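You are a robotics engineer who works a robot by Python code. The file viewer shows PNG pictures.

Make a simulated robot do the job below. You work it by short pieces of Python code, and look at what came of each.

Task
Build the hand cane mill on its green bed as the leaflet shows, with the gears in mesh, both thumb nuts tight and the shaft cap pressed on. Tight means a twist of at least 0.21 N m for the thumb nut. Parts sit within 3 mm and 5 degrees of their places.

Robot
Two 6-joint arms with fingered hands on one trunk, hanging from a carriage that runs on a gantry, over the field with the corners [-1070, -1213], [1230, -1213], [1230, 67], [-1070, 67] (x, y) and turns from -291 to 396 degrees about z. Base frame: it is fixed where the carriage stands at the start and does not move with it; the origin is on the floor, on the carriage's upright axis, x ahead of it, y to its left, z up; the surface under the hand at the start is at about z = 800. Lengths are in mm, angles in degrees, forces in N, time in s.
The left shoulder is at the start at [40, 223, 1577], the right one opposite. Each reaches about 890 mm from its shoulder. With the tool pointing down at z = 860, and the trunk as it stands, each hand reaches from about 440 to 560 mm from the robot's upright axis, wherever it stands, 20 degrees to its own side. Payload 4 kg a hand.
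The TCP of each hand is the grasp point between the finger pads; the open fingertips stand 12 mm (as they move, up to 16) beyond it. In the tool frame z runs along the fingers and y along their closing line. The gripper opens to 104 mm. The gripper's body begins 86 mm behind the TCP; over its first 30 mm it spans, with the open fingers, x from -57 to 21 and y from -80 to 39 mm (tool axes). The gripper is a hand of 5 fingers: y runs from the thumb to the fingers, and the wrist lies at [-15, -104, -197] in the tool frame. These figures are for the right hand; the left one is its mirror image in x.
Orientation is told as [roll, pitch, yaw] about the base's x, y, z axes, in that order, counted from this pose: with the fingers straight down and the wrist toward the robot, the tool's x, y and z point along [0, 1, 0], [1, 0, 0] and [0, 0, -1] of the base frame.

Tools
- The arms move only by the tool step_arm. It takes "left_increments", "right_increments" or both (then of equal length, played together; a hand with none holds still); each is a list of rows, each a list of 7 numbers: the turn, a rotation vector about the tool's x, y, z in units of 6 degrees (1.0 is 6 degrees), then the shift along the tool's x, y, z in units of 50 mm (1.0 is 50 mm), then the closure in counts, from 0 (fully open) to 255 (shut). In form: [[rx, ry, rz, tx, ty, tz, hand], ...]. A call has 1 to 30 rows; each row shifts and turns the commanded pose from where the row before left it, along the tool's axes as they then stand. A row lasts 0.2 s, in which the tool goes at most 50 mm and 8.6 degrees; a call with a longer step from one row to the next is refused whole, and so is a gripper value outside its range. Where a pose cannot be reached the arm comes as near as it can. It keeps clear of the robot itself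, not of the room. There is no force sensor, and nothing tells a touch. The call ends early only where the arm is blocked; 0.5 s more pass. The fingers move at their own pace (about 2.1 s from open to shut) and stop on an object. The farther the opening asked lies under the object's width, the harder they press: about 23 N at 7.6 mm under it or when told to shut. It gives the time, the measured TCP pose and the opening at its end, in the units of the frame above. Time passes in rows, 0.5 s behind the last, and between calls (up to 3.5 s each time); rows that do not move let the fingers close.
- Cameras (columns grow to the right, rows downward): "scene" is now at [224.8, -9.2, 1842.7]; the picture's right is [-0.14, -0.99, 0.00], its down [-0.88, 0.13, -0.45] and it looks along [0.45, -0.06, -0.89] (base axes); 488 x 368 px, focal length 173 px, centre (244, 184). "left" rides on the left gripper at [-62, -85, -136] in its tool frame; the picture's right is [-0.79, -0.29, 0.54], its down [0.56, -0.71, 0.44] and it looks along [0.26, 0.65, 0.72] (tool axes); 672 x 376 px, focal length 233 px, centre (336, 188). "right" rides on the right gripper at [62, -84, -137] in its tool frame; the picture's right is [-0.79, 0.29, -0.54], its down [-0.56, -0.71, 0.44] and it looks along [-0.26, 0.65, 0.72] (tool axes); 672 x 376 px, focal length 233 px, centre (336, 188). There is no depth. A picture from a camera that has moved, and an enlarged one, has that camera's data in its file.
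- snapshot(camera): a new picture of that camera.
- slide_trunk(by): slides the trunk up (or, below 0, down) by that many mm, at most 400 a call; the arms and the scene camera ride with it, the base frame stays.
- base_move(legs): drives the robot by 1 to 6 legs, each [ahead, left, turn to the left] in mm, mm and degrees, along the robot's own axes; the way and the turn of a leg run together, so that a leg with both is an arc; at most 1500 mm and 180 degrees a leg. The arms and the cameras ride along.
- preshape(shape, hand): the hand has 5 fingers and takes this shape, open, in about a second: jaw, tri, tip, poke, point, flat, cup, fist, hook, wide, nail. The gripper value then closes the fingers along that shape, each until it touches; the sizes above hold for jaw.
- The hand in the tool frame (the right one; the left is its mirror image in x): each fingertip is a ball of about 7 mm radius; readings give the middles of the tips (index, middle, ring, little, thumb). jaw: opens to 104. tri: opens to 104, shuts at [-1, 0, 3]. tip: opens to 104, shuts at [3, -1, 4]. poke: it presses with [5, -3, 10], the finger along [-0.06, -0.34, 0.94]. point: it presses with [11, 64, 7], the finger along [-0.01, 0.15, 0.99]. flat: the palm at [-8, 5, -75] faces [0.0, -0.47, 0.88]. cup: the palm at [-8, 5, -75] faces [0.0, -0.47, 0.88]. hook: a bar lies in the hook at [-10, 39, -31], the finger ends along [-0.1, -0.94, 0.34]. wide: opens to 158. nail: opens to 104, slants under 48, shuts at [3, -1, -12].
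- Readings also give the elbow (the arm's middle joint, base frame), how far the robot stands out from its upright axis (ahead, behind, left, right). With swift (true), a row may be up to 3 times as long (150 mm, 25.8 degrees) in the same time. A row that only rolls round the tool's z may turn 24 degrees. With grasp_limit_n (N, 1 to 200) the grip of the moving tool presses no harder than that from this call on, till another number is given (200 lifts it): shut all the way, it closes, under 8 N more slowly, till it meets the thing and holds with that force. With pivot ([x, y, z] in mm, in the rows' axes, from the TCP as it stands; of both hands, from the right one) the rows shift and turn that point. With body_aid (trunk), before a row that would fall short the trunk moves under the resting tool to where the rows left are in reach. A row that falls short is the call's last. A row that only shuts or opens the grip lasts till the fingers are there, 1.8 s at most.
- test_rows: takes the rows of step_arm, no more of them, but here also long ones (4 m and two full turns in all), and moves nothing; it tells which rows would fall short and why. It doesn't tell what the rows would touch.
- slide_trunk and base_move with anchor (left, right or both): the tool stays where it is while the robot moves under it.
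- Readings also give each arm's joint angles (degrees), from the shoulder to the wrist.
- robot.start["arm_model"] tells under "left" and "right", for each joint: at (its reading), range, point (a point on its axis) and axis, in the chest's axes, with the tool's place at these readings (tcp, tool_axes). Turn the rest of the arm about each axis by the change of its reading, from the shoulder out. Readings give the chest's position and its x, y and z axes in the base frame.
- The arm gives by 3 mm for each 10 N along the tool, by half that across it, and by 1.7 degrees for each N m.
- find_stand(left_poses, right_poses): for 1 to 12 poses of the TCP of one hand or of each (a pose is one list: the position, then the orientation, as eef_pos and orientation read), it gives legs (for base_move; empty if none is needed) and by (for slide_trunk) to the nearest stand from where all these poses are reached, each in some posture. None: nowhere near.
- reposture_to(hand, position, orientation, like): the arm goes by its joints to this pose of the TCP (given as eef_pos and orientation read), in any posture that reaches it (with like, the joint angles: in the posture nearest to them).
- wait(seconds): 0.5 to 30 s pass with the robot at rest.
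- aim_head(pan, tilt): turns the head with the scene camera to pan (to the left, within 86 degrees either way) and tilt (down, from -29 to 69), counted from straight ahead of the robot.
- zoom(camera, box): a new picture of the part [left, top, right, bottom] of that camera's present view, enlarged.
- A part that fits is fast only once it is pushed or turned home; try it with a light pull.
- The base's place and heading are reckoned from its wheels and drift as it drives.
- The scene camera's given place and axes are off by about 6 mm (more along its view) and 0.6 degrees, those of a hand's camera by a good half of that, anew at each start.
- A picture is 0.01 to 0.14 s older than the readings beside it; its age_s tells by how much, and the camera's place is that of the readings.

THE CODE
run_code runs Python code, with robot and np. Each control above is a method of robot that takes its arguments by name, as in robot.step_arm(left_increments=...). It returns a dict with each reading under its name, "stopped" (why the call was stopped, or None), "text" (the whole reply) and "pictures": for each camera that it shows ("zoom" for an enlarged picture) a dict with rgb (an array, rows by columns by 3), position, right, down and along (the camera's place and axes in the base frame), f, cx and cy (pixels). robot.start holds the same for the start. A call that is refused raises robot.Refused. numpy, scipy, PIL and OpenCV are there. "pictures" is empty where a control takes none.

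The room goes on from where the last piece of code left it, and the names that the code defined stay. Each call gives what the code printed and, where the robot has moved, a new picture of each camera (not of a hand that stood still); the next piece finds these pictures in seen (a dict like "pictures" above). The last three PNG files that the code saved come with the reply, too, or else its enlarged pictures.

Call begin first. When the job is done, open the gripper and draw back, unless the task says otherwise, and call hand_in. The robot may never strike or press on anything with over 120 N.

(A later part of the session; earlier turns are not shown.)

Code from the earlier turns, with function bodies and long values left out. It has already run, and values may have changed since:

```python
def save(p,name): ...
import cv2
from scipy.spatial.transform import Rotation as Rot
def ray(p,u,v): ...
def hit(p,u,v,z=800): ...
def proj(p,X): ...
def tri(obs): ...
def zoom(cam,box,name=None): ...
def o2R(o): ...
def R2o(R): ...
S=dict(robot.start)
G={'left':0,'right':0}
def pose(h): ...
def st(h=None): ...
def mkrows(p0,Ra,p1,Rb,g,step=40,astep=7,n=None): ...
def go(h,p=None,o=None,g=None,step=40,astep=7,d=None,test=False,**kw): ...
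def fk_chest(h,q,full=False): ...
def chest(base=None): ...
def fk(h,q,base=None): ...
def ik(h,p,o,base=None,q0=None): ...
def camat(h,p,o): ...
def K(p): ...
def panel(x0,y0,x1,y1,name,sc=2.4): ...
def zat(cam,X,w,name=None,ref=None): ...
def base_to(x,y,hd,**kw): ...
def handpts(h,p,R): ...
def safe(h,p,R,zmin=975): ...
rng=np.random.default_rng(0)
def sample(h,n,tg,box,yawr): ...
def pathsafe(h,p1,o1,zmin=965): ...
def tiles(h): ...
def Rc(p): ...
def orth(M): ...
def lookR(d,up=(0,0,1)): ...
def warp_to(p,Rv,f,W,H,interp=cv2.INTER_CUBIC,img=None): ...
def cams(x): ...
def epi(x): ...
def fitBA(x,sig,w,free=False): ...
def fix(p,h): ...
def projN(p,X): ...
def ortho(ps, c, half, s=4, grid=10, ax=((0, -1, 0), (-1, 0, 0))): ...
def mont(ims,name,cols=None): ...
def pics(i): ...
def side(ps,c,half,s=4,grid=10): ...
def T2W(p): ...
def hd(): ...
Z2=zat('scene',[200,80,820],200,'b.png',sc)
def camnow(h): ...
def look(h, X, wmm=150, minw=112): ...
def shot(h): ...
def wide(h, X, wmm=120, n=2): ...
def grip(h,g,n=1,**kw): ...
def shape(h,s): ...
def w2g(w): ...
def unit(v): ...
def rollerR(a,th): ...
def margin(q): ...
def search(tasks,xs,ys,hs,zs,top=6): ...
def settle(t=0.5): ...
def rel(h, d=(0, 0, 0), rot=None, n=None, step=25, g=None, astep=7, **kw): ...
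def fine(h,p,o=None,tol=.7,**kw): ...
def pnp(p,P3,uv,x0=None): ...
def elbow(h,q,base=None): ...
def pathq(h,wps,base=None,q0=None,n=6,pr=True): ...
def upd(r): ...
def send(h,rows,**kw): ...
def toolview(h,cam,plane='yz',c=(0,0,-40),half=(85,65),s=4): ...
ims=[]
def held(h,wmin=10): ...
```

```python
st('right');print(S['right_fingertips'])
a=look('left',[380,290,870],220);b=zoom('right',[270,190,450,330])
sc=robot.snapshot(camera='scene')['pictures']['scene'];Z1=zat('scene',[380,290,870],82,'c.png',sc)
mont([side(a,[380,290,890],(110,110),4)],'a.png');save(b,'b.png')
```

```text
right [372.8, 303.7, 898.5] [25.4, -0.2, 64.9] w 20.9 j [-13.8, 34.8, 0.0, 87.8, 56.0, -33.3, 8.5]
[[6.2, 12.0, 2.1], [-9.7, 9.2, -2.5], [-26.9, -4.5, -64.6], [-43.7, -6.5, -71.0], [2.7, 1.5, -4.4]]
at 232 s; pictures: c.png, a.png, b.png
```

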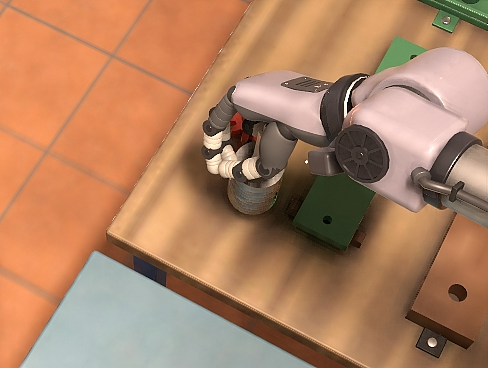

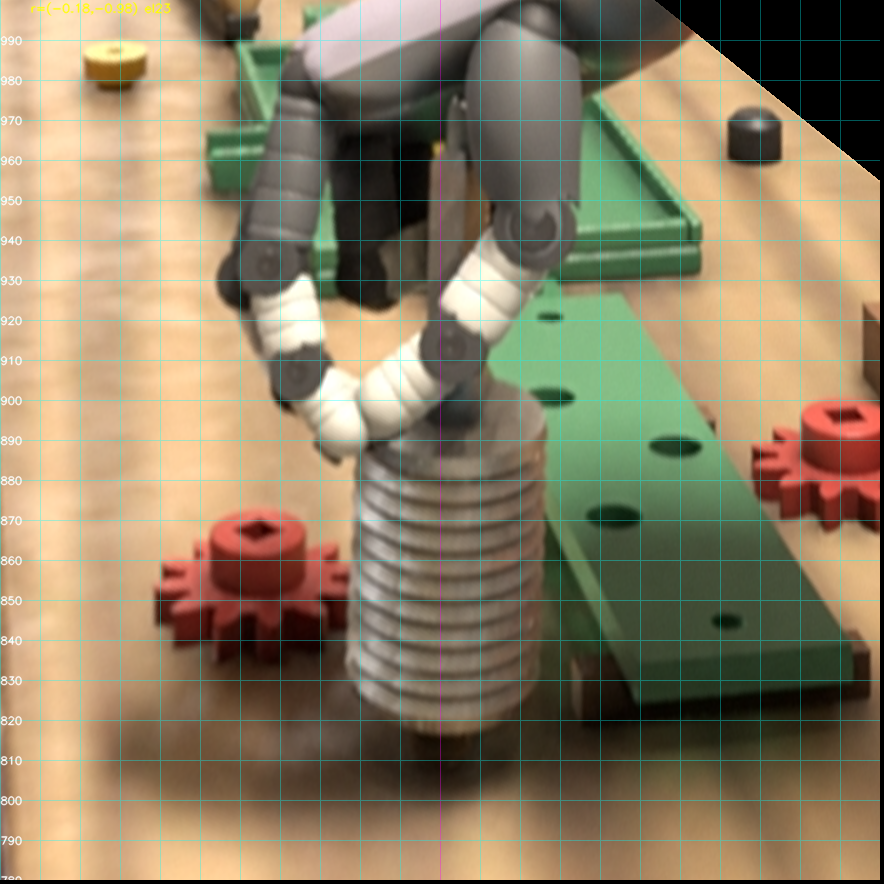

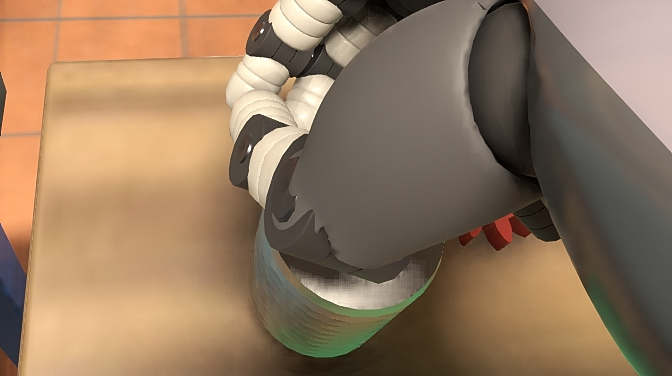

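```python
for p,o in [([-60,600,1000],[0,-25,10]),([-100,620,1000],[0,-20,10]),([-100,600,1000],[0,-20,0])]:
    c=camat('left',p,o);print(c['position'],proj(c,[380,290,870]),ik('left',p,o,None,S['left_joint angles']))
go('left',[-100,620,1020],[0,-20,10]);settle();a2=look('left',[380,290,880],220)
mont([side(a,[386,289,890],(60,110),4),side(a2,[386,289,890],(60,110),4),side(fix(b,'right'),[386,289,860],(60,80),4)],'a.png')
```

```text
[-181.7   515.58 1087.34] [522.94  54.67] (array([ 35.36,  -3.87,   0.  ,  55.13,  56.68, -70.2 , -78.3 ]), 0.0)
[-213.7   536.99 1098.73] [513.66  30.31] (array([ 39.31,  -0.99,   0.  ,  50.64,  54.36, -72.25, -78.06]), 0.0)
[-226.39  538.   1098.73] [453.22  62.17] (array([ 42.23,  -0.66,   0.  ,  45.56,  56.33, -79.48, -85.76]), 0.0)
at 234 s; pictures: scene, right, left, a.png
```

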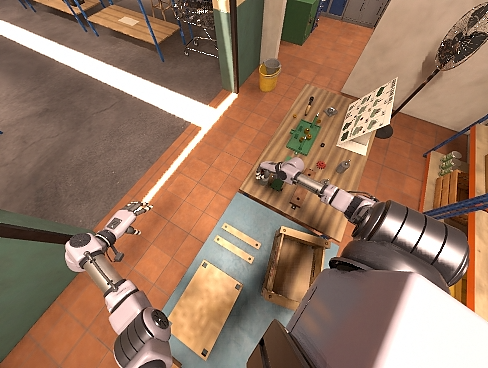

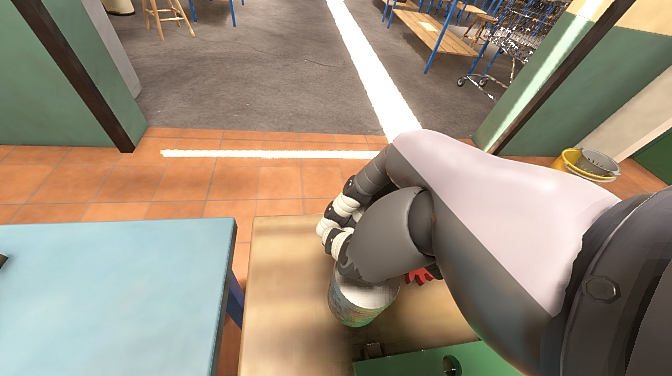

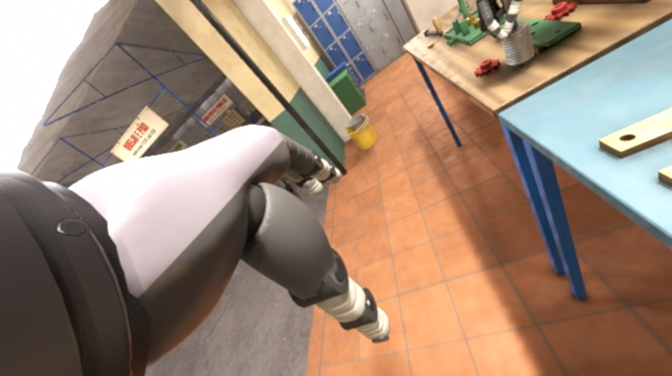

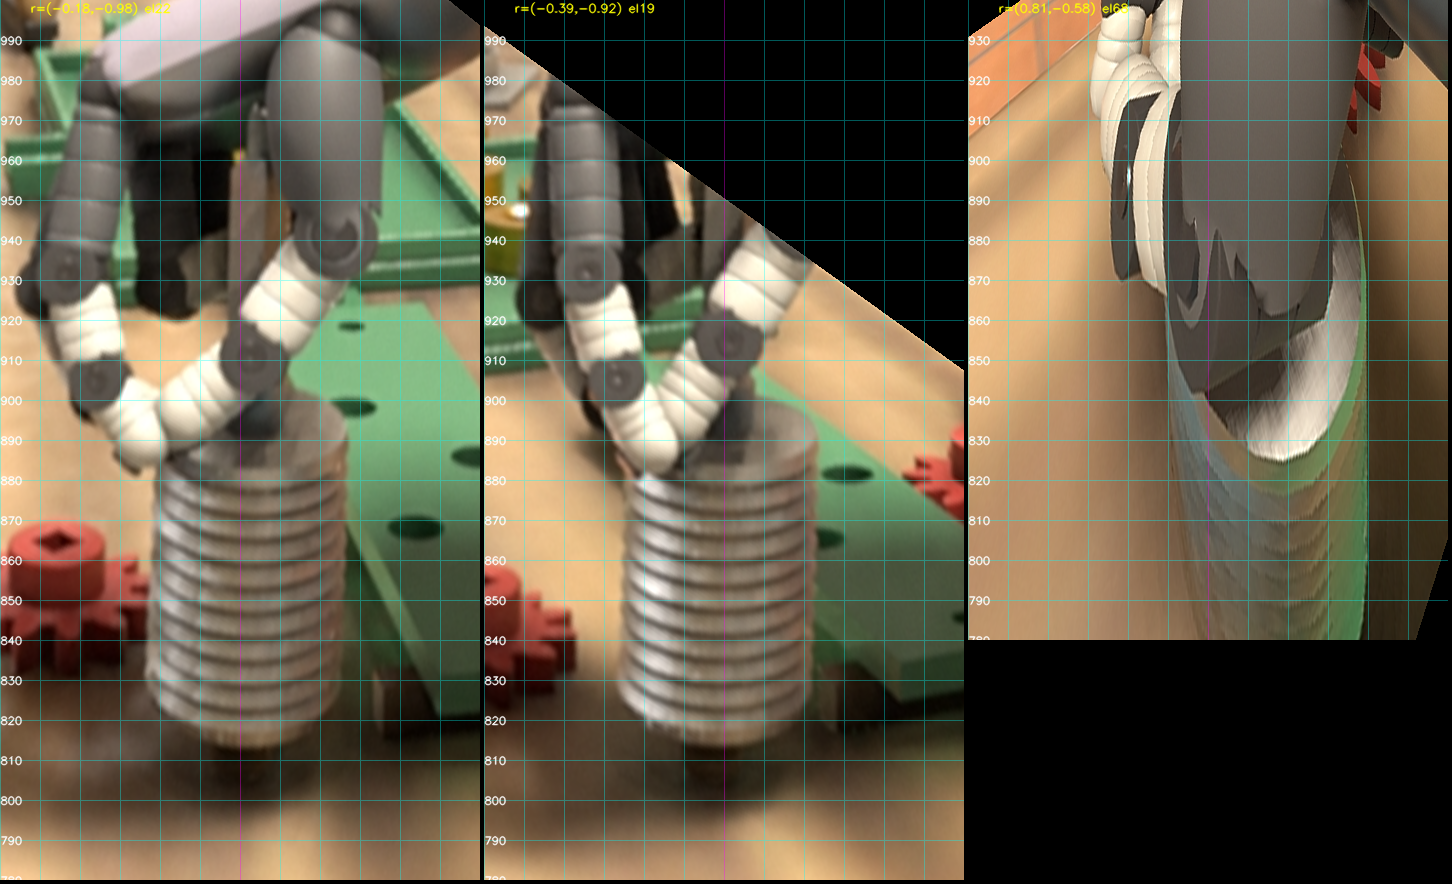

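```python
st('right');print(S['right_fingertips'])
go('left',[-100,620,1020],[0,-30,5]);settle()
cR=[400,284,890];ims=[side(look('left',cR,220),cR,(70,110),3)]
rel('right',(1,0,5),n=5);st('right');ims.append(side(look('left',cR,220),cR,(70,110),3))
for w in [10,25,45,70]:
    grip('right',w2g(w))
st('right');ims.append(side(look('left',cR,220),cR,(70,110),3))
mont(ims,'a.png')
```

```text
right [372.6, 304.5, 900.8] [25.4, -0.6, 64.8] w 2.0 j [-14.2, 35.2, 0.0, 88.4, 56.0, -33.0, 8.9]
[[6.2, 8.4, 3.9], [-9.7, 2.7, 0.7], [-26.9, -4.5, -64.6], [-43.7, -6.5, -71.0], [0.5, 2.1, -1.8]]
right [371.6, 302.3, 903.3] [25.5, -0.1, 64.9] w 0.1 j [-14.7, 35.6, 0.0, 89.0, 56.0, -33.2, 9.7]
right [370.3, 302.1, 900.0] [25.4, 0.1, 64.6] w 68.5 j [-14.5, 35.2, 0.0, 88.8, 55.3, -33.5, 9.9]
at 242 s; pictures: scene, right, left, a.png
```

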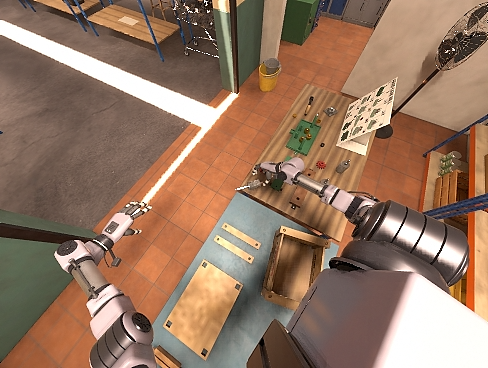

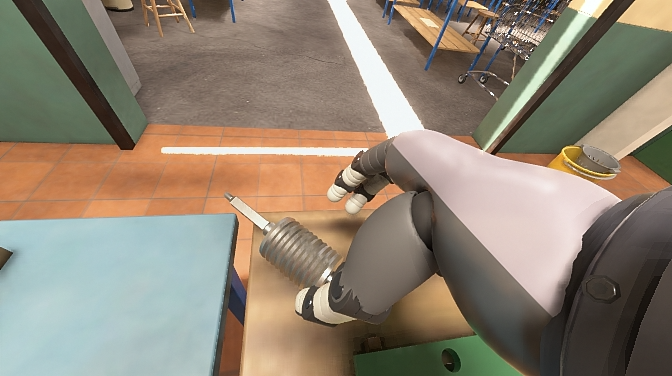

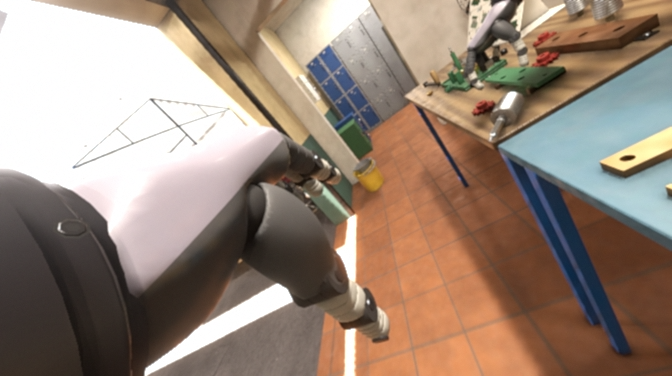

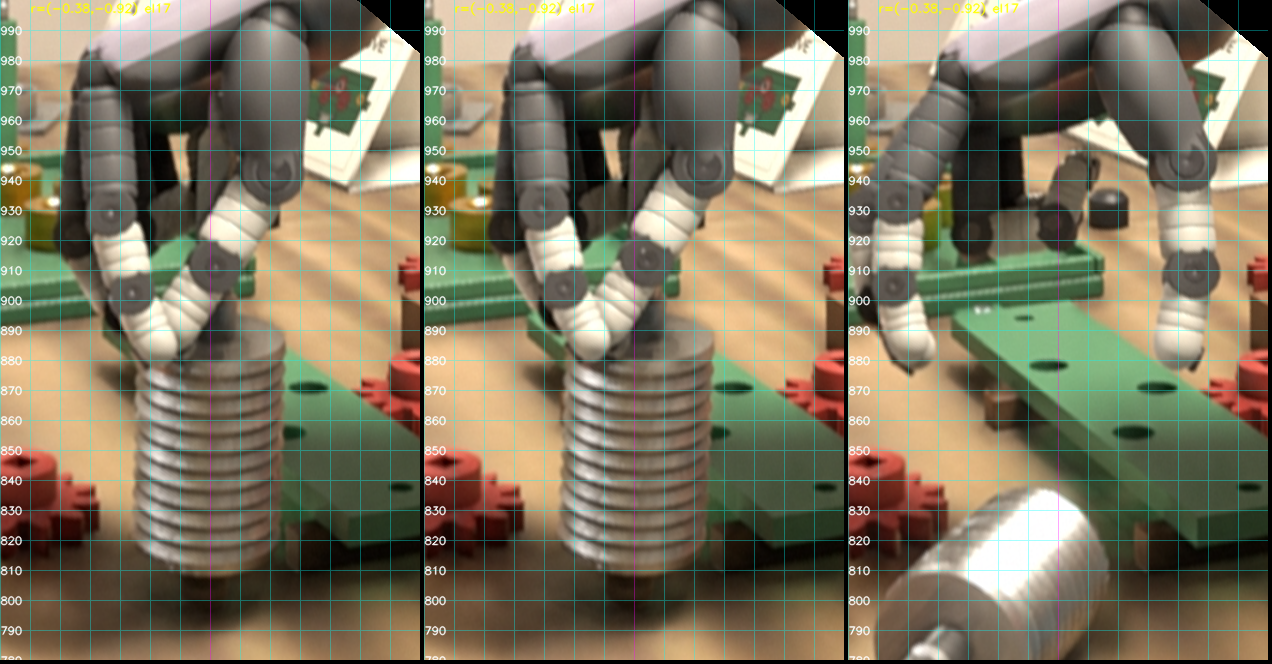

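```python
V8=wide('right',[330,350,825],200);st('right')
go('right',[400,330,960],[10,0,65],step=20);settle();V9=wide('right',[330,350,825],200)
mont([ortho(W_,[330,345,825],(90,90),4.5) for W_ in (V8,V9)],'a.png')
```

```text
right [370.3, 302.1, 900.0] [25.4, 0.1, 64.6] w 68.5 j [-14.5, 35.2, 0.0, 88.8, 55.3, -33.5, 9.9]
at 244 s; pictures: scene, right, a.png
```

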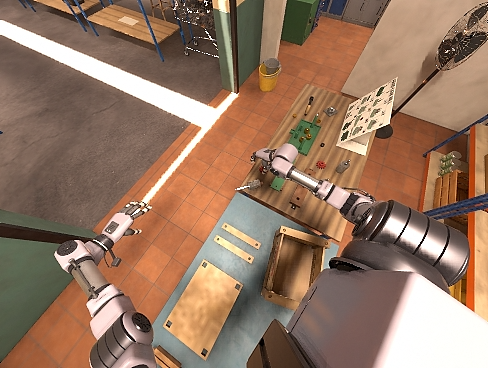

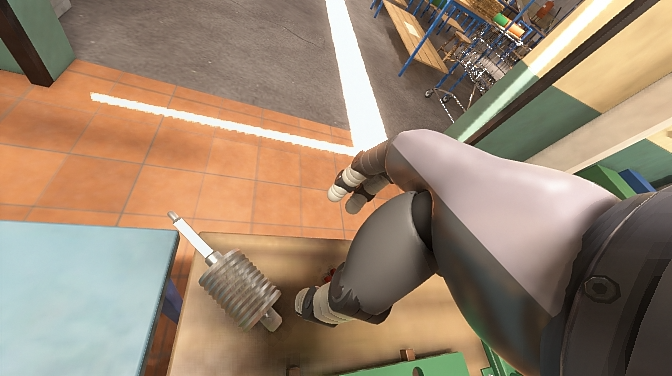

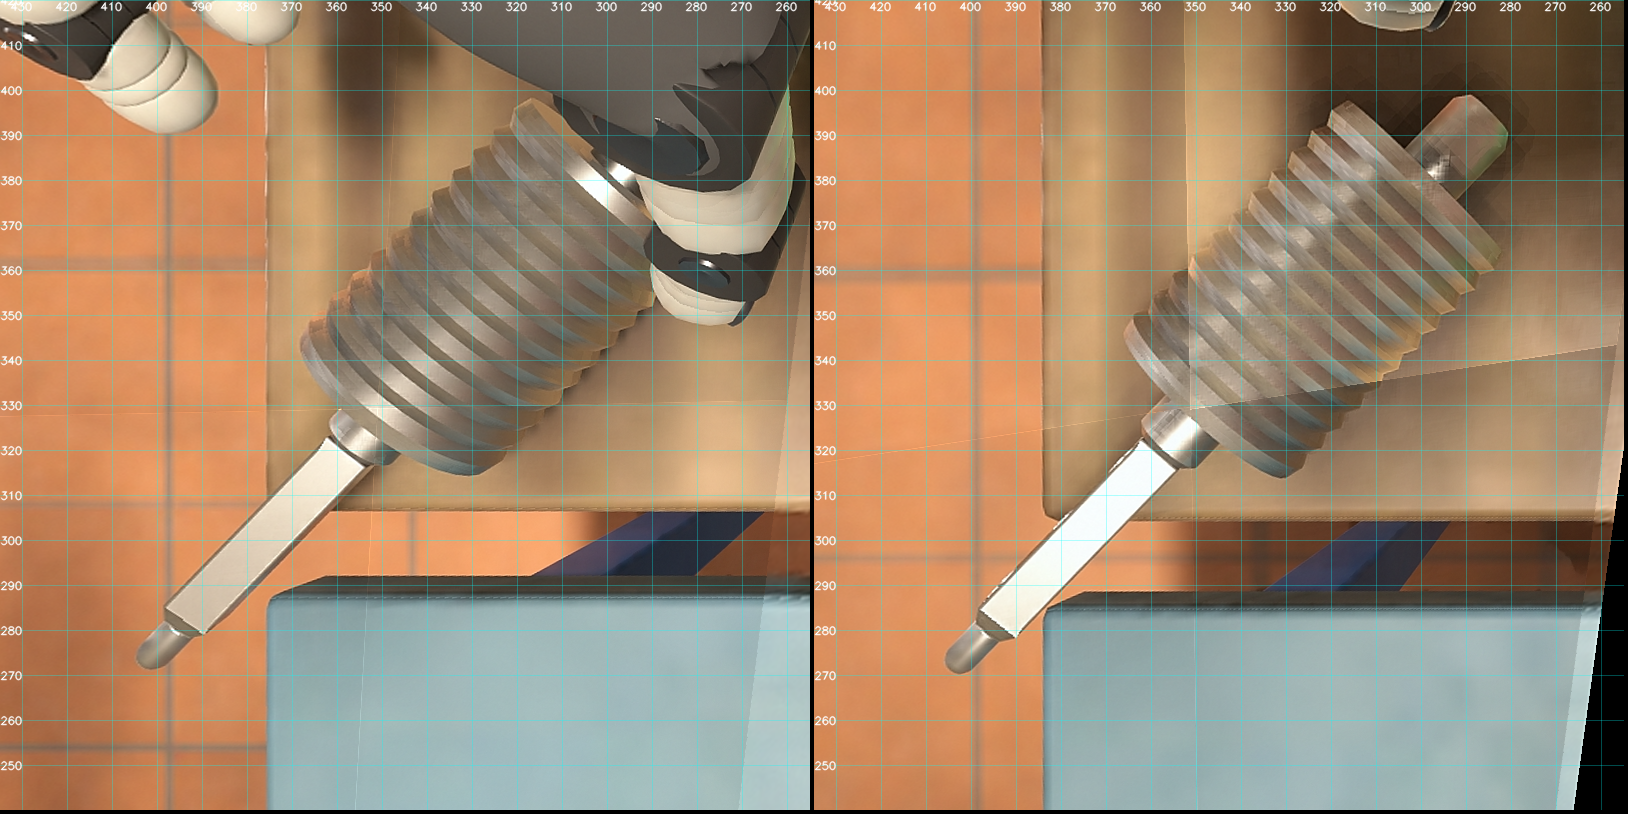

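```python
E0=np.array([394.5,285,825.]);aK=unit([272.5-394.5,403.5-285,0]);SG=138;TH=86
RK=rollerR(aK,TH);axr=np.cross(aK,[0,0,1.])
def arc(al):
    a=np.radians(al);a0=np.radians(40.6)
    def pos(a,sc,rc): return np.array([(SG-sc)*np.cos(a)-rc*np.sin(a),(SG-sc)*np.sin(a)+rc*np.cos(a)])
    if a<=a0: q=pos(a,22,25)+[22,0]
    else: q=pos(a,1,7)-pos(a0,1,7)+pos(a0,22,25)+[22,0]
    R=Rot.from_rotvec(axr*a).as_matrix()@RK
    P=np.r_[E0[:2],800]+aK*q[0]+[0,0,q[1]]
    return P-R[:,2]*3.5,R
print(arc(0)[0],R2o(arc(0)[1]),arc(90)[0],R2o(arc(90)[1]))
_=pathq('right',[(arc(0)[0]+[0,0,70],RK)]+[arc(a) for a in range(0,91,10)],n=1)
```

```text
[295.33 381.32 828.49] [-4.    0.   45.83] [406.08 273.75 937.24] [86.    0.   45.83]
[295. 381. 898.] [  1.   1.   0.  81. -26. -55.  42.] 0.0 elbow [ 111.   15. 1136.] wrist [ 223.  306. 1096.]
[295. 381. 828.] [  5.   1.   0.  63. -32. -42.  52.] 0.0 elbow [ 115.   34. 1139.] wrist [ 223.  306. 1026.]
[300. 377. 848.] [ -0.   5.   0.  74. -17. -41.  47.] 0.0 elbow [ 132.    2. 1137.] wrist [ 253.  277. 1043.]
[307. 370. 867.] [ -5.  10.   0.  81.  -2. -38.  44.] 0.0 elbow [ 156.  -29. 1139.] wrist [ 284.  247. 1052.]
[317. 361. 883.] [ -9.  16.   0.  86.  13. -33.  43.] 0.0 elbow [ 186.  -58. 1148.] wrist [ 316.  216. 1053.]
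[328. 350. 897.] [-12.  22.   0.  88.  32. -26.  39.] 0.0 elbow [ 217.  -83. 1162.] wrist [ 347.  185. 1047.]
[341. 337. 912.] [-16.  29.   0.  88.  58. -19.  26.] 0.0 elbow [ 253. -103. 1182.] wrist [ 377.  156. 1038.]
[356. 323. 924.] [-17.  39.   0.  83. 112. -18. -11.] 0.0 elbow [ 301. -108. 1214.] wrist [ 406.  128. 1022.]
[372. 307. 933.] [-14.  42.   0.  67. 150. -33. -41.] 0.0 elbow [ 317.  -94. 1223.] wrist [433. 102. 999.]
[389. 290. 937.] [ -8.  40.   0.  50. 159. -51. -46.] 0.0 elbow [ 315.  -67. 1216.] wrist [456.  80. 970.]
[406. 274. 937.] [ 10.  37.   0.  14. 156. -78. -48.] 4.3 elbow [ 317.   16. 1216.] wrist [472.  60. 940.]
at 244 s; pictures: none, as the robot has not moved
```

```python
def pathsearch(h,wps,bases,q0=None,top=6,n=1):
    res=[]
    for b in bases:
        q,e=ik(h,np.array(wps[0][0],float),wps[0][1],b,np.array([10,10,0,80,0,-50,0.]) if q0 is None else np.array(q0,float))
        if e>1: continue
        out=[(q,e)]+pathq(h,wps[1:],b,q,n,False)
        m=min(margin(q) if e<1 else -50-e for q,e in out);res.append((round(m,1),b,out[0][0].round().astype(int).tolist(),out[-1][0].round().astype(int).tolist()))
    res.sort(key=lambda a:-a[0])
    for r_ in res[:top]: print(*r_)
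    return res
import itertools
def margin(q): return min(q[1]+11,q[3]-15,135-q[3],abs(q[5])-10,110-abs(q[5]),160-abs(q[4]),165-abs(q[6]),q[0]+55)
res=pathsearch('right',[arc(a) for a in range(0,91,15)]+[(arc(90)[0]+[0,0,80],arc(90)[1])],[list(b) for b in itertools.product([-200,-130,-60],[-20,20,60],[70,80,90],[1380,1430])])
```

```text
0.8 [-130, -20, 70, 1430] [9, -7, 0, 68, -33, -47, 38] [-10, 48, 0, 74, 159, -44, -29]
0.4 [-200, -20, 70, 1380] [12, 1, 0, 75, -20, -55, 30] [-5, 55, 0, 68, 160, -49, -22]
-1.1 [-60, 20, 90, 1430] [-15, 1, 0, 92, -32, -56, 57] [-56, 46, 0, 95, 38, 49, 90]
-1.9 [-130, -20, 90, 1430] [-8, 11, 0, 85, -22, -55, 56] [-45, 49, 0, 80, 31, 51, 104]
-2.8 [-130, -20, 80, 1380] [1, 2, 0, 88, -24, -61, 40] [-38, 53, 0, 88, 21, 40, 113]
-2.9 [-130, 60, 80, 1380] [-13, 5, 0, 101, -22, -61, 41] [-58, 63, 0, 94, 42, 54, 96]
at 244 s; pictures: none, as the robot has not moved
```

```python
wp=[arc(a) for a in range(0,91,10)]+[(arc(90)[0]+[0,0,80],arc(90)[1])]
res=pathsearch('right',wp,[list(b) for b in itertools.product([-240,-200,-160],[0,30,60],[58,64,70],[1400,1440])])
b=res[0][1];q,e=ik('right',*wp[0],b,np.array([10,10,0,80,0,-50,0.]));_=pathq('right',wp,b,q,1)
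```

```text
8.1 [-200, 30, 64, 1400] [9, -3, 0, 75, -21, -51, 25] [0, 50, 0, 65, 150, -55, -20]
6.8 [-200, 0, 64, 1400] [14, -4, 0, 68, -24, -50, 27] [5, 47, 0, 64, 144, -54, -16]
4.9 [-160, 60, 64, 1440] [3, -6, 0, 75, -27, -45, 29] [-7, 48, 0, 66, 155, -55, -28]
4.3 [-160, 30, 64, 1440] [8, -7, 0, 69, -29, -44, 31] [-3, 45, 0, 66, 149, -54, -24]
4.1 [-200, 60, 58, 1400] [9, -7, 0, 76, -22, -50, 19] [5, 45, 0, 65, 140, -59, -15]
3.6 [-200, 60, 64, 1400] [5, -1, 0, 81, -19, -52, 24] [-5, 53, 0, 65, 156, -56, -23]
[295. 381. 828.] [  9.  -3.   0.  75. -21. -51.  25.] 0.0 elbow [  40.   53. 1066.] wrist [ 223.  306. 1026.]
[300. 377. 848.] [  7.   2.   0.  84.  -6. -54.  22.] 0.0 elbow [  60.   28. 1062.] wrist [ 253.  277. 1043.]
[307. 370. 867.] [  4.   8.   0.  89.  10. -54.  23.] 0.0 elbow [  87.   -2. 1063.] wrist [ 284.  247. 1052.]
[317. 361. 883.] [  2.  16.   0.  93.  26. -51.  24.] 0.0 elbow [ 120.  -35. 1070.] wrist [ 316.  216. 1053.]
[328. 350. 897.] [ -0.  23.   0.  93.  43. -46.  24.] 0.0 elbow [ 153.  -67. 1084.] wrist [ 347.  185. 1047.]
[341. 337. 912.] [ -2.  31.   0.  92.  64. -40.  19.] 0.0 elbow [ 185.  -93. 1104.] wrist [ 377.  156. 1038.]
[356. 323. 924.] [ -3.  38.   0.  86.  90. -37.   6.] 0.0 elbow [ 214. -109. 1126.] wrist [ 406.  128. 1022.]
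[372. 307. 933.] [ -1.  42.   0.  75. 117. -41. -11.] 0.0 elbow [ 235. -108. 1142.] wrist [433. 102. 999.]
[389. 290. 937.] [  5.  42.   0.  59. 134. -53. -23.] 0.0 elbow [ 246.  -87. 1146.] wrist [456.  80. 970.]
[406. 274. 937.] [ 16.  39.   0.  34. 139. -72. -30.] 0.0 elbow [ 260.  -34. 1153.] wrist [475.  61. 936.]
[ 406.  274. 1017.] [ -0.  50.   0.  65. 150. -55. -20.] 0.0 elbow [ 267. -120. 1178.] wrist [ 475.   61. 1016.]
at 244 s; pictures: none, as the robot has not moved
```

```python
def findview(h,tg,box,orng,n=4000,zmin=975,reg=(430,620,60,320),cost=None):
    best=None;q0=np.array(S[h+'_joint angles'])
    for k in range(n):
        p=rng.uniform(box[0],box[1]);o=rng.uniform(orng[0],orng[1]);R=o2R(o);c=camat(h,p,R);d=np.array(tg)-c['position']
        if d@c['along']<=0: continue
        u,v=proj(c,tg)
        if h=='right': u=672-u
        if not(reg[0]<u<reg[1] and reg[2]<v<reg[3]) or not safe(h,p,R,zmin): continue
        cs=cost(p,o,c) if cost else 0
        if best is not None and cs-15>best[0]: continue
        q,e=ik(h,p,R,None,q0)
        if e>.5 or margin(q)<3: continue
        cs-=min(margin(q),15)
        if best is None or cs<best[0]: best=(cs,p.round(),o.round(),q.round(),c['position'].round())
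        if best is not None and k>n/4 and cost is None: break
    return best
tg=np.r_[S['chest position'][:2],1150]
b=findview('left',tg,([-600,200,1000],[-300,500,1150]),([-50,-10,-60],[10,60,60]),3000,reg=(400,650,30,350));print(b)
```

```text
(-15, array([-338.,  314., 1106.]), array([-40.,  -0.,  16.]), array([ -6.,  48.,   0., 118., 101., -92., -22.]), array([-432.,  329., 1249.]))
at 244 s; pictures: none, as the robot has not moved
```

```python
go('left',[-300,450,1100],[0,0,30]);go('left',b[1],b[2]);settle();F=shot('left');mont([side(F,tg,(300,350),1.2,50)],'a.png')
```

```text
at 248 s; pictures: scene, left, a.png
```

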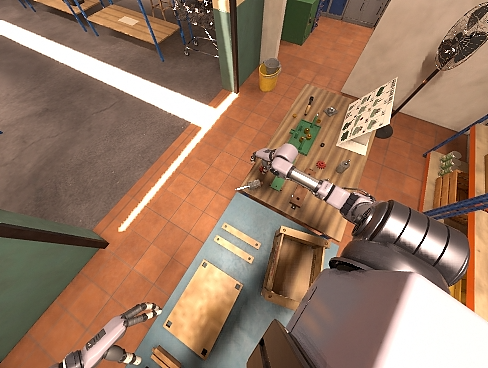

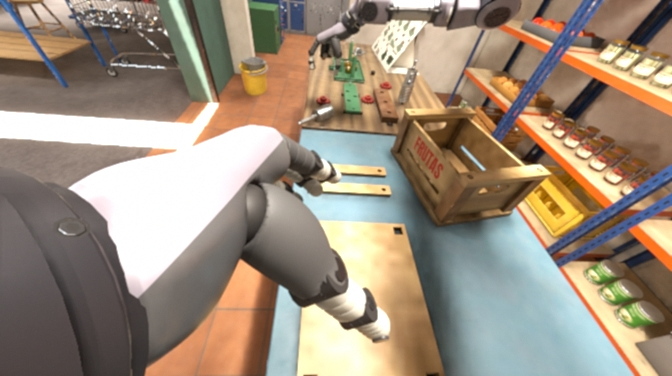

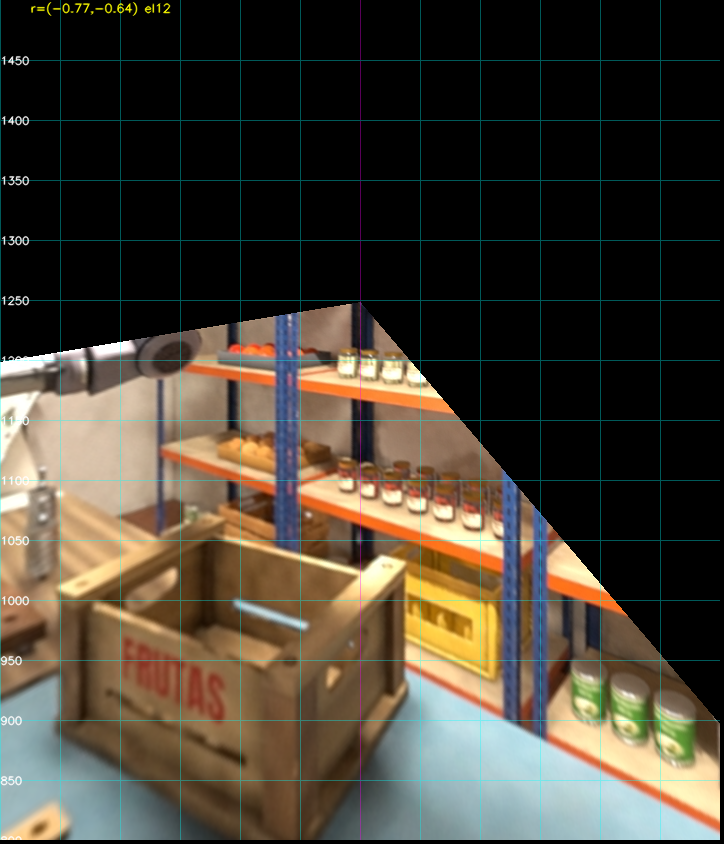

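```python
print(tri([(F,405,111),(Z2,233,183)]),tri([(F,551,174),(Z2,358,346)]))
go('left',T2W([480,260,1150]),[0,0,hd()-30]);go('right',T2W([480,-330,1080]),[0,0,hd()])
base_to(-200,30,64);upd(robot.slide_trunk(by=float(1405-S['chest position'][2])));st()
go('right',[330,370,960],[0,0,55]);settle();V8=wide('right',[330,350,825],200)
go('right',[300,378,890],RK);settle();V9=wide('right',[330,350,825],200)
mont([ortho(W_,[330,345,825],(90,90),4.5) for W_ in (V8,V9)],'a.png')
```

```text
(array([181.27,  97.54, 947.93]), [1.9, 1.9]) (array([ -64.25, -175.7 ,  954.09]), [0.6, 0.6])
left [-223.0, 578.5, 1075.0] [0.1, -0.3, 33.8] w 103.7 j [12.3, 13.0, 0.0, 123.8, 30.0, -99.1, -14.1]
right [309.8, 316.2, 1008.6] [0.3, 0.1, 64.1] w 68.5 j [3.3, 16.2, 0.0, 117.0, 13.9, -82.4, 7.2]
base [-201.8, 29.6, 63.6] chest [-202.2, 29.9, 1405.0] t 254.9
at 258 s; pictures: scene, right, left, a.png
```

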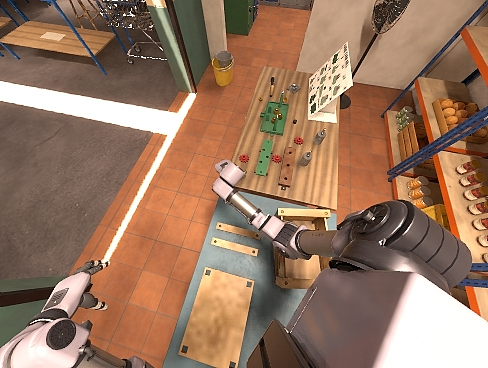

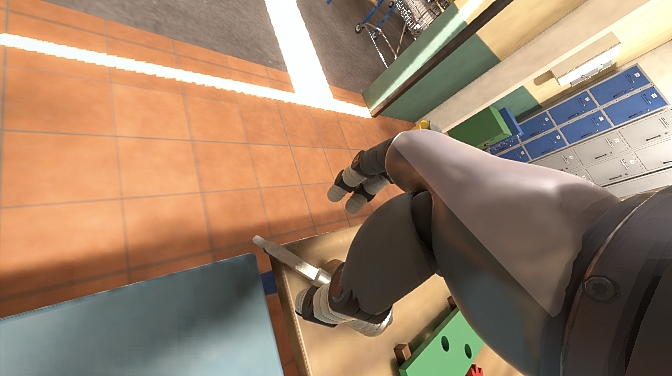

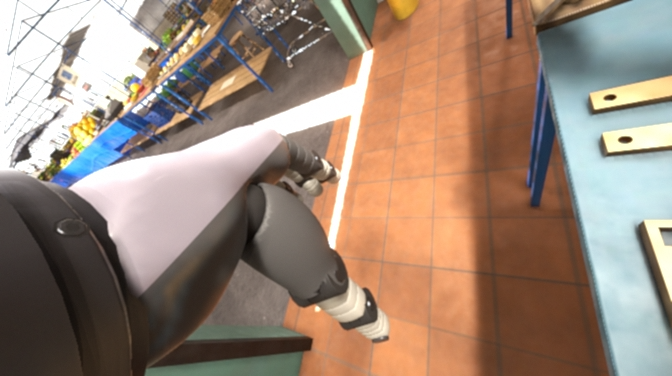

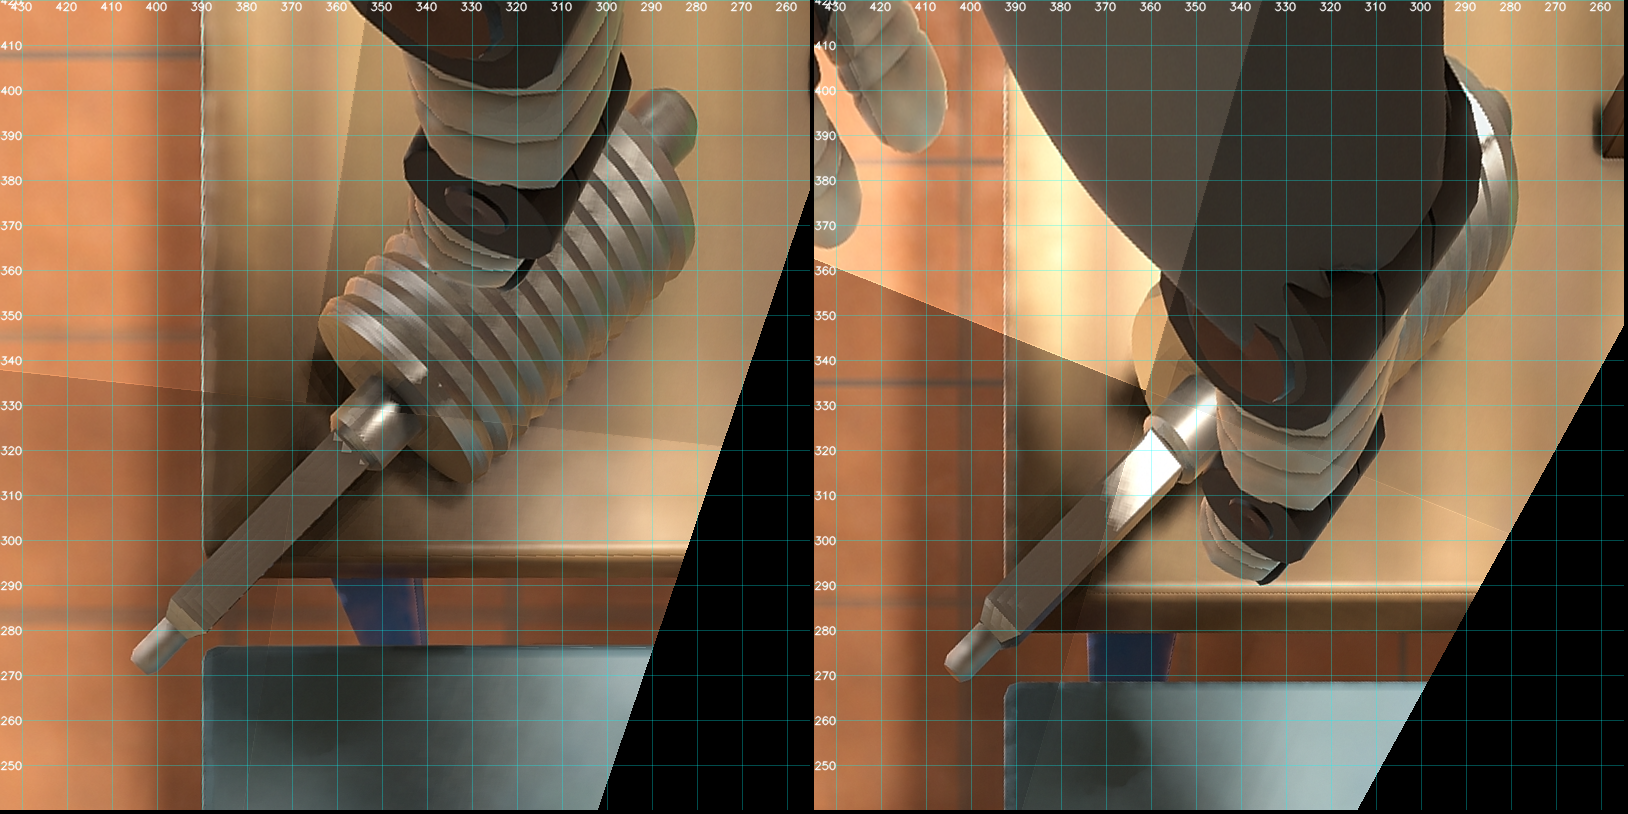

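```python
tg=np.array([330,350,870.])
b=findview('left',tg,([-150,500,1000],[50,700,1060]),([-20,-50,-20],[20,0,50]),3000,reg=(430,600,80,300),cost=lambda p,o,c:np.linalg.norm(c['position']-tg)/10);print(b)
go('left',b[1],b[2])
grip('right',w2g(28));E0=np.array([394.3,285.3,825.])
go('right',arc(0)[0]+[0,0,25],RK,step=20);go('right',arc(0)[0],RK,step=8);settle();st('right')
cS=E0+aK*SG
mont([side(look('left',cS,100),cS,(45,45),8,5),cv2.resize(zoom('right',[250,180,400,300])['rgb'],None,fx=1.3,fy=1.3)],'a.png')
```

```text
(np.float64(40.67559215592294), array([  18.,  620., 1032.]), array([ 19., -46., -10.]), array([ 22.,   2.,   0.,  83.,  77., -62., -83.]), array([-135.,  543., 1046.]))
right [295.1, 383.1, 828.6] [-3.6, -0.3, 45.6] w 28.5 j [9.8, -2.9, 0.0, 73.6, -21.6, -50.1, 25.5]
at 264 s; pictures: scene, right, left, a.png
```

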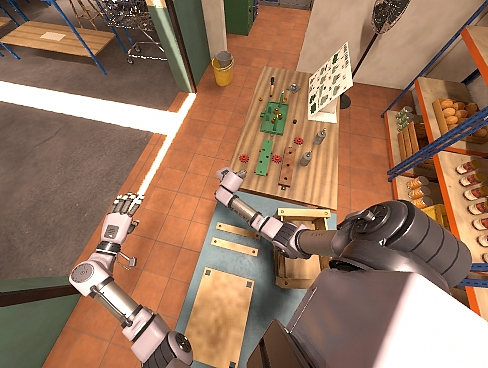

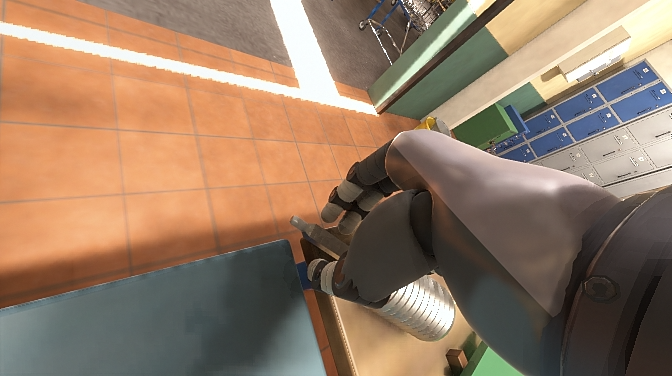

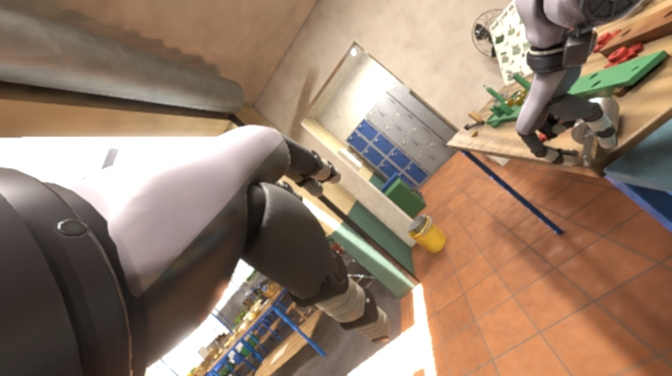

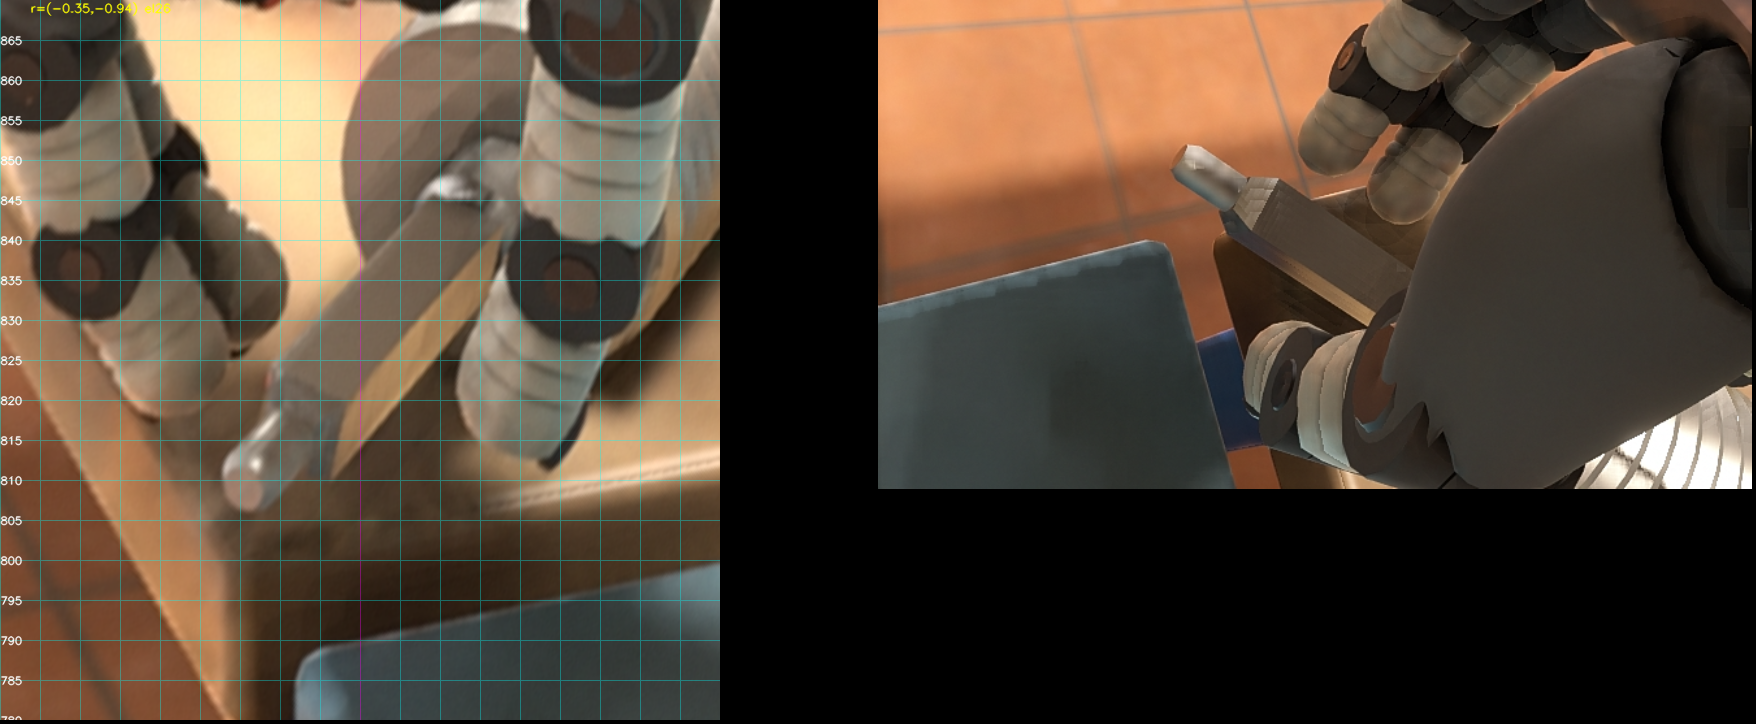

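```python
def snapS(al):
    P,R=arc(al);c=P+R[:,2]*3.5
    return [side(look('left',c,100),c,(40,40),6,5),zoom('right',[250,180,400,300])['rgb'][:,100:580]]
def tips(h): t=S[h+'_fingertips'];print('  tips',t[0],t[1],t[4],'w',S[h+'_width'])
grip('right',255,2);st('right');tips('right');ims=snapS(0)
def arcmove(a0,a1,da=1.25):
    rows=[];als=np.linspace(a0,a1,int(round(abs(a1-a0)/da))+1)
    for a,b in zip(als[:-1],als[1:]): rows+=mkrows(*arc(a),*arc(b),G['right'],n=1)
    return send('right',rows)
arcmove(0,10);st('right');tips('right');print(arc(10)[0]);ims+=snapS(10)
mont(ims,'a.png',2)
```

```text
right [295.2, 383.6, 828.6] [-3.7, -0.3, 45.7] w 4.2 j [9.8, -2.9, 0.0, 73.6, -21.7, -49.9, 25.6]
  tips [6.3, 8.9, 3.5] [-9.7, 8.8, 4.2] [-1.4, -11.3, 1.6] w 4.2
right [297.6, 379.1, 846.0] [6.0, -0.2, 45.8] w 4.1 j [7.3, 1.6, 0.0, 81.8, -6.2, -52.2, 22.4]
  tips [6.3, 8.9, 3.5] [-9.7, 8.8, 4.2] [-1.4, -11.3, 1.6] w 4.1
[299.95 376.94 848.24]
at 268 s; pictures: scene, right, a.png
```

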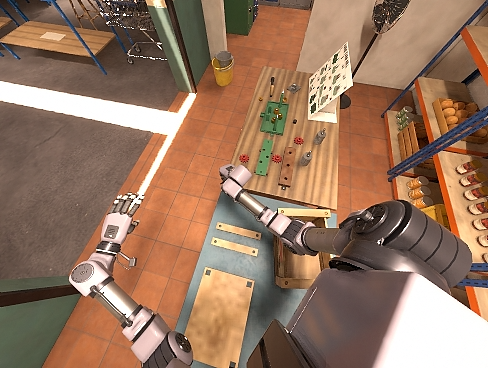

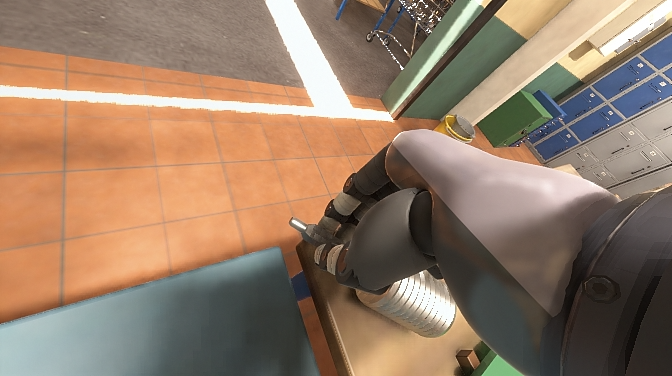

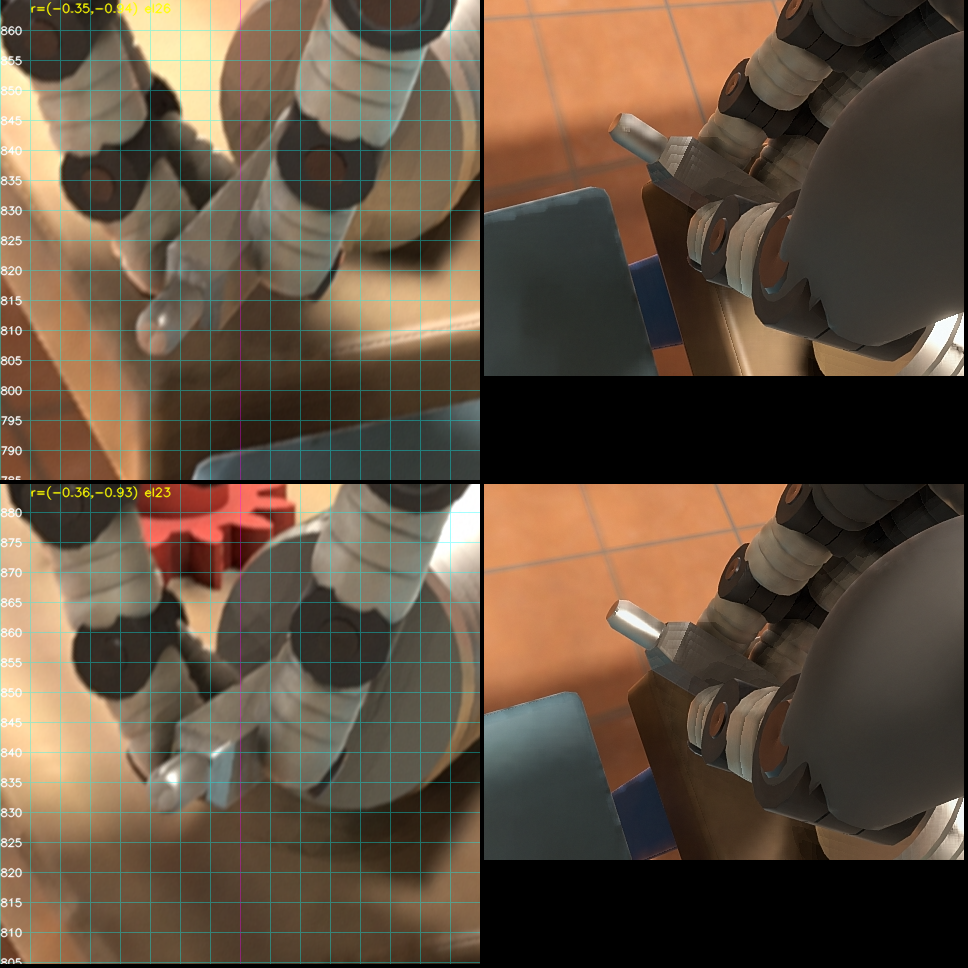

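```python
ims=[]
try:
  for a0,a1 in [(10,25),(25,42),(42,60)]:
    arcmove(a0,a1);st('right');tips('right');print(pose('right')[0]-arc(a1)[0]);ims+=snapS(a1);held('right',2)
finally: mont(ims,'a.png',2)
```

```text
right [311.1, 366.1, 872.8] [21.0, -0.2, 45.9] w 4.1 j [3.6, 11.4, 0.0, 90.0, 17.7, -52.0, 23.0]
  tips [6.3, 8.9, 3.5] [-9.7, 8.8, 4.2] [0.0, -11.0, 2.3] w 4.1
[-0.48  0.46 -2.15]
right [328.7, 347.5, 899.0] [37.6, -0.3, 45.9] w 4.1 j [-0.4, 24.2, 0.0, 92.0, 46.7, -44.4, 22.3]
  tips [6.3, 8.9, 3.5] [-9.7, 8.8, 4.2] [0.0, -11.0, 2.3] w 4.1
[-1.53 -0.03 -0.63]
right [353.7, 322.9, 923.2] [56.0, -0.4, 45.9] w 4.0 j [-2.1, 36.8, 0.0, 84.9, 90.5, -37.1, 4.7]
  tips [6.3, 8.9, 3.5] [-9.7, 8.8, 4.2] [0.0, -11.0, 2.3] w 4.0
[-1.95  0.06 -0.9 ]
at 277 s; pictures: scene, right, a.png
```

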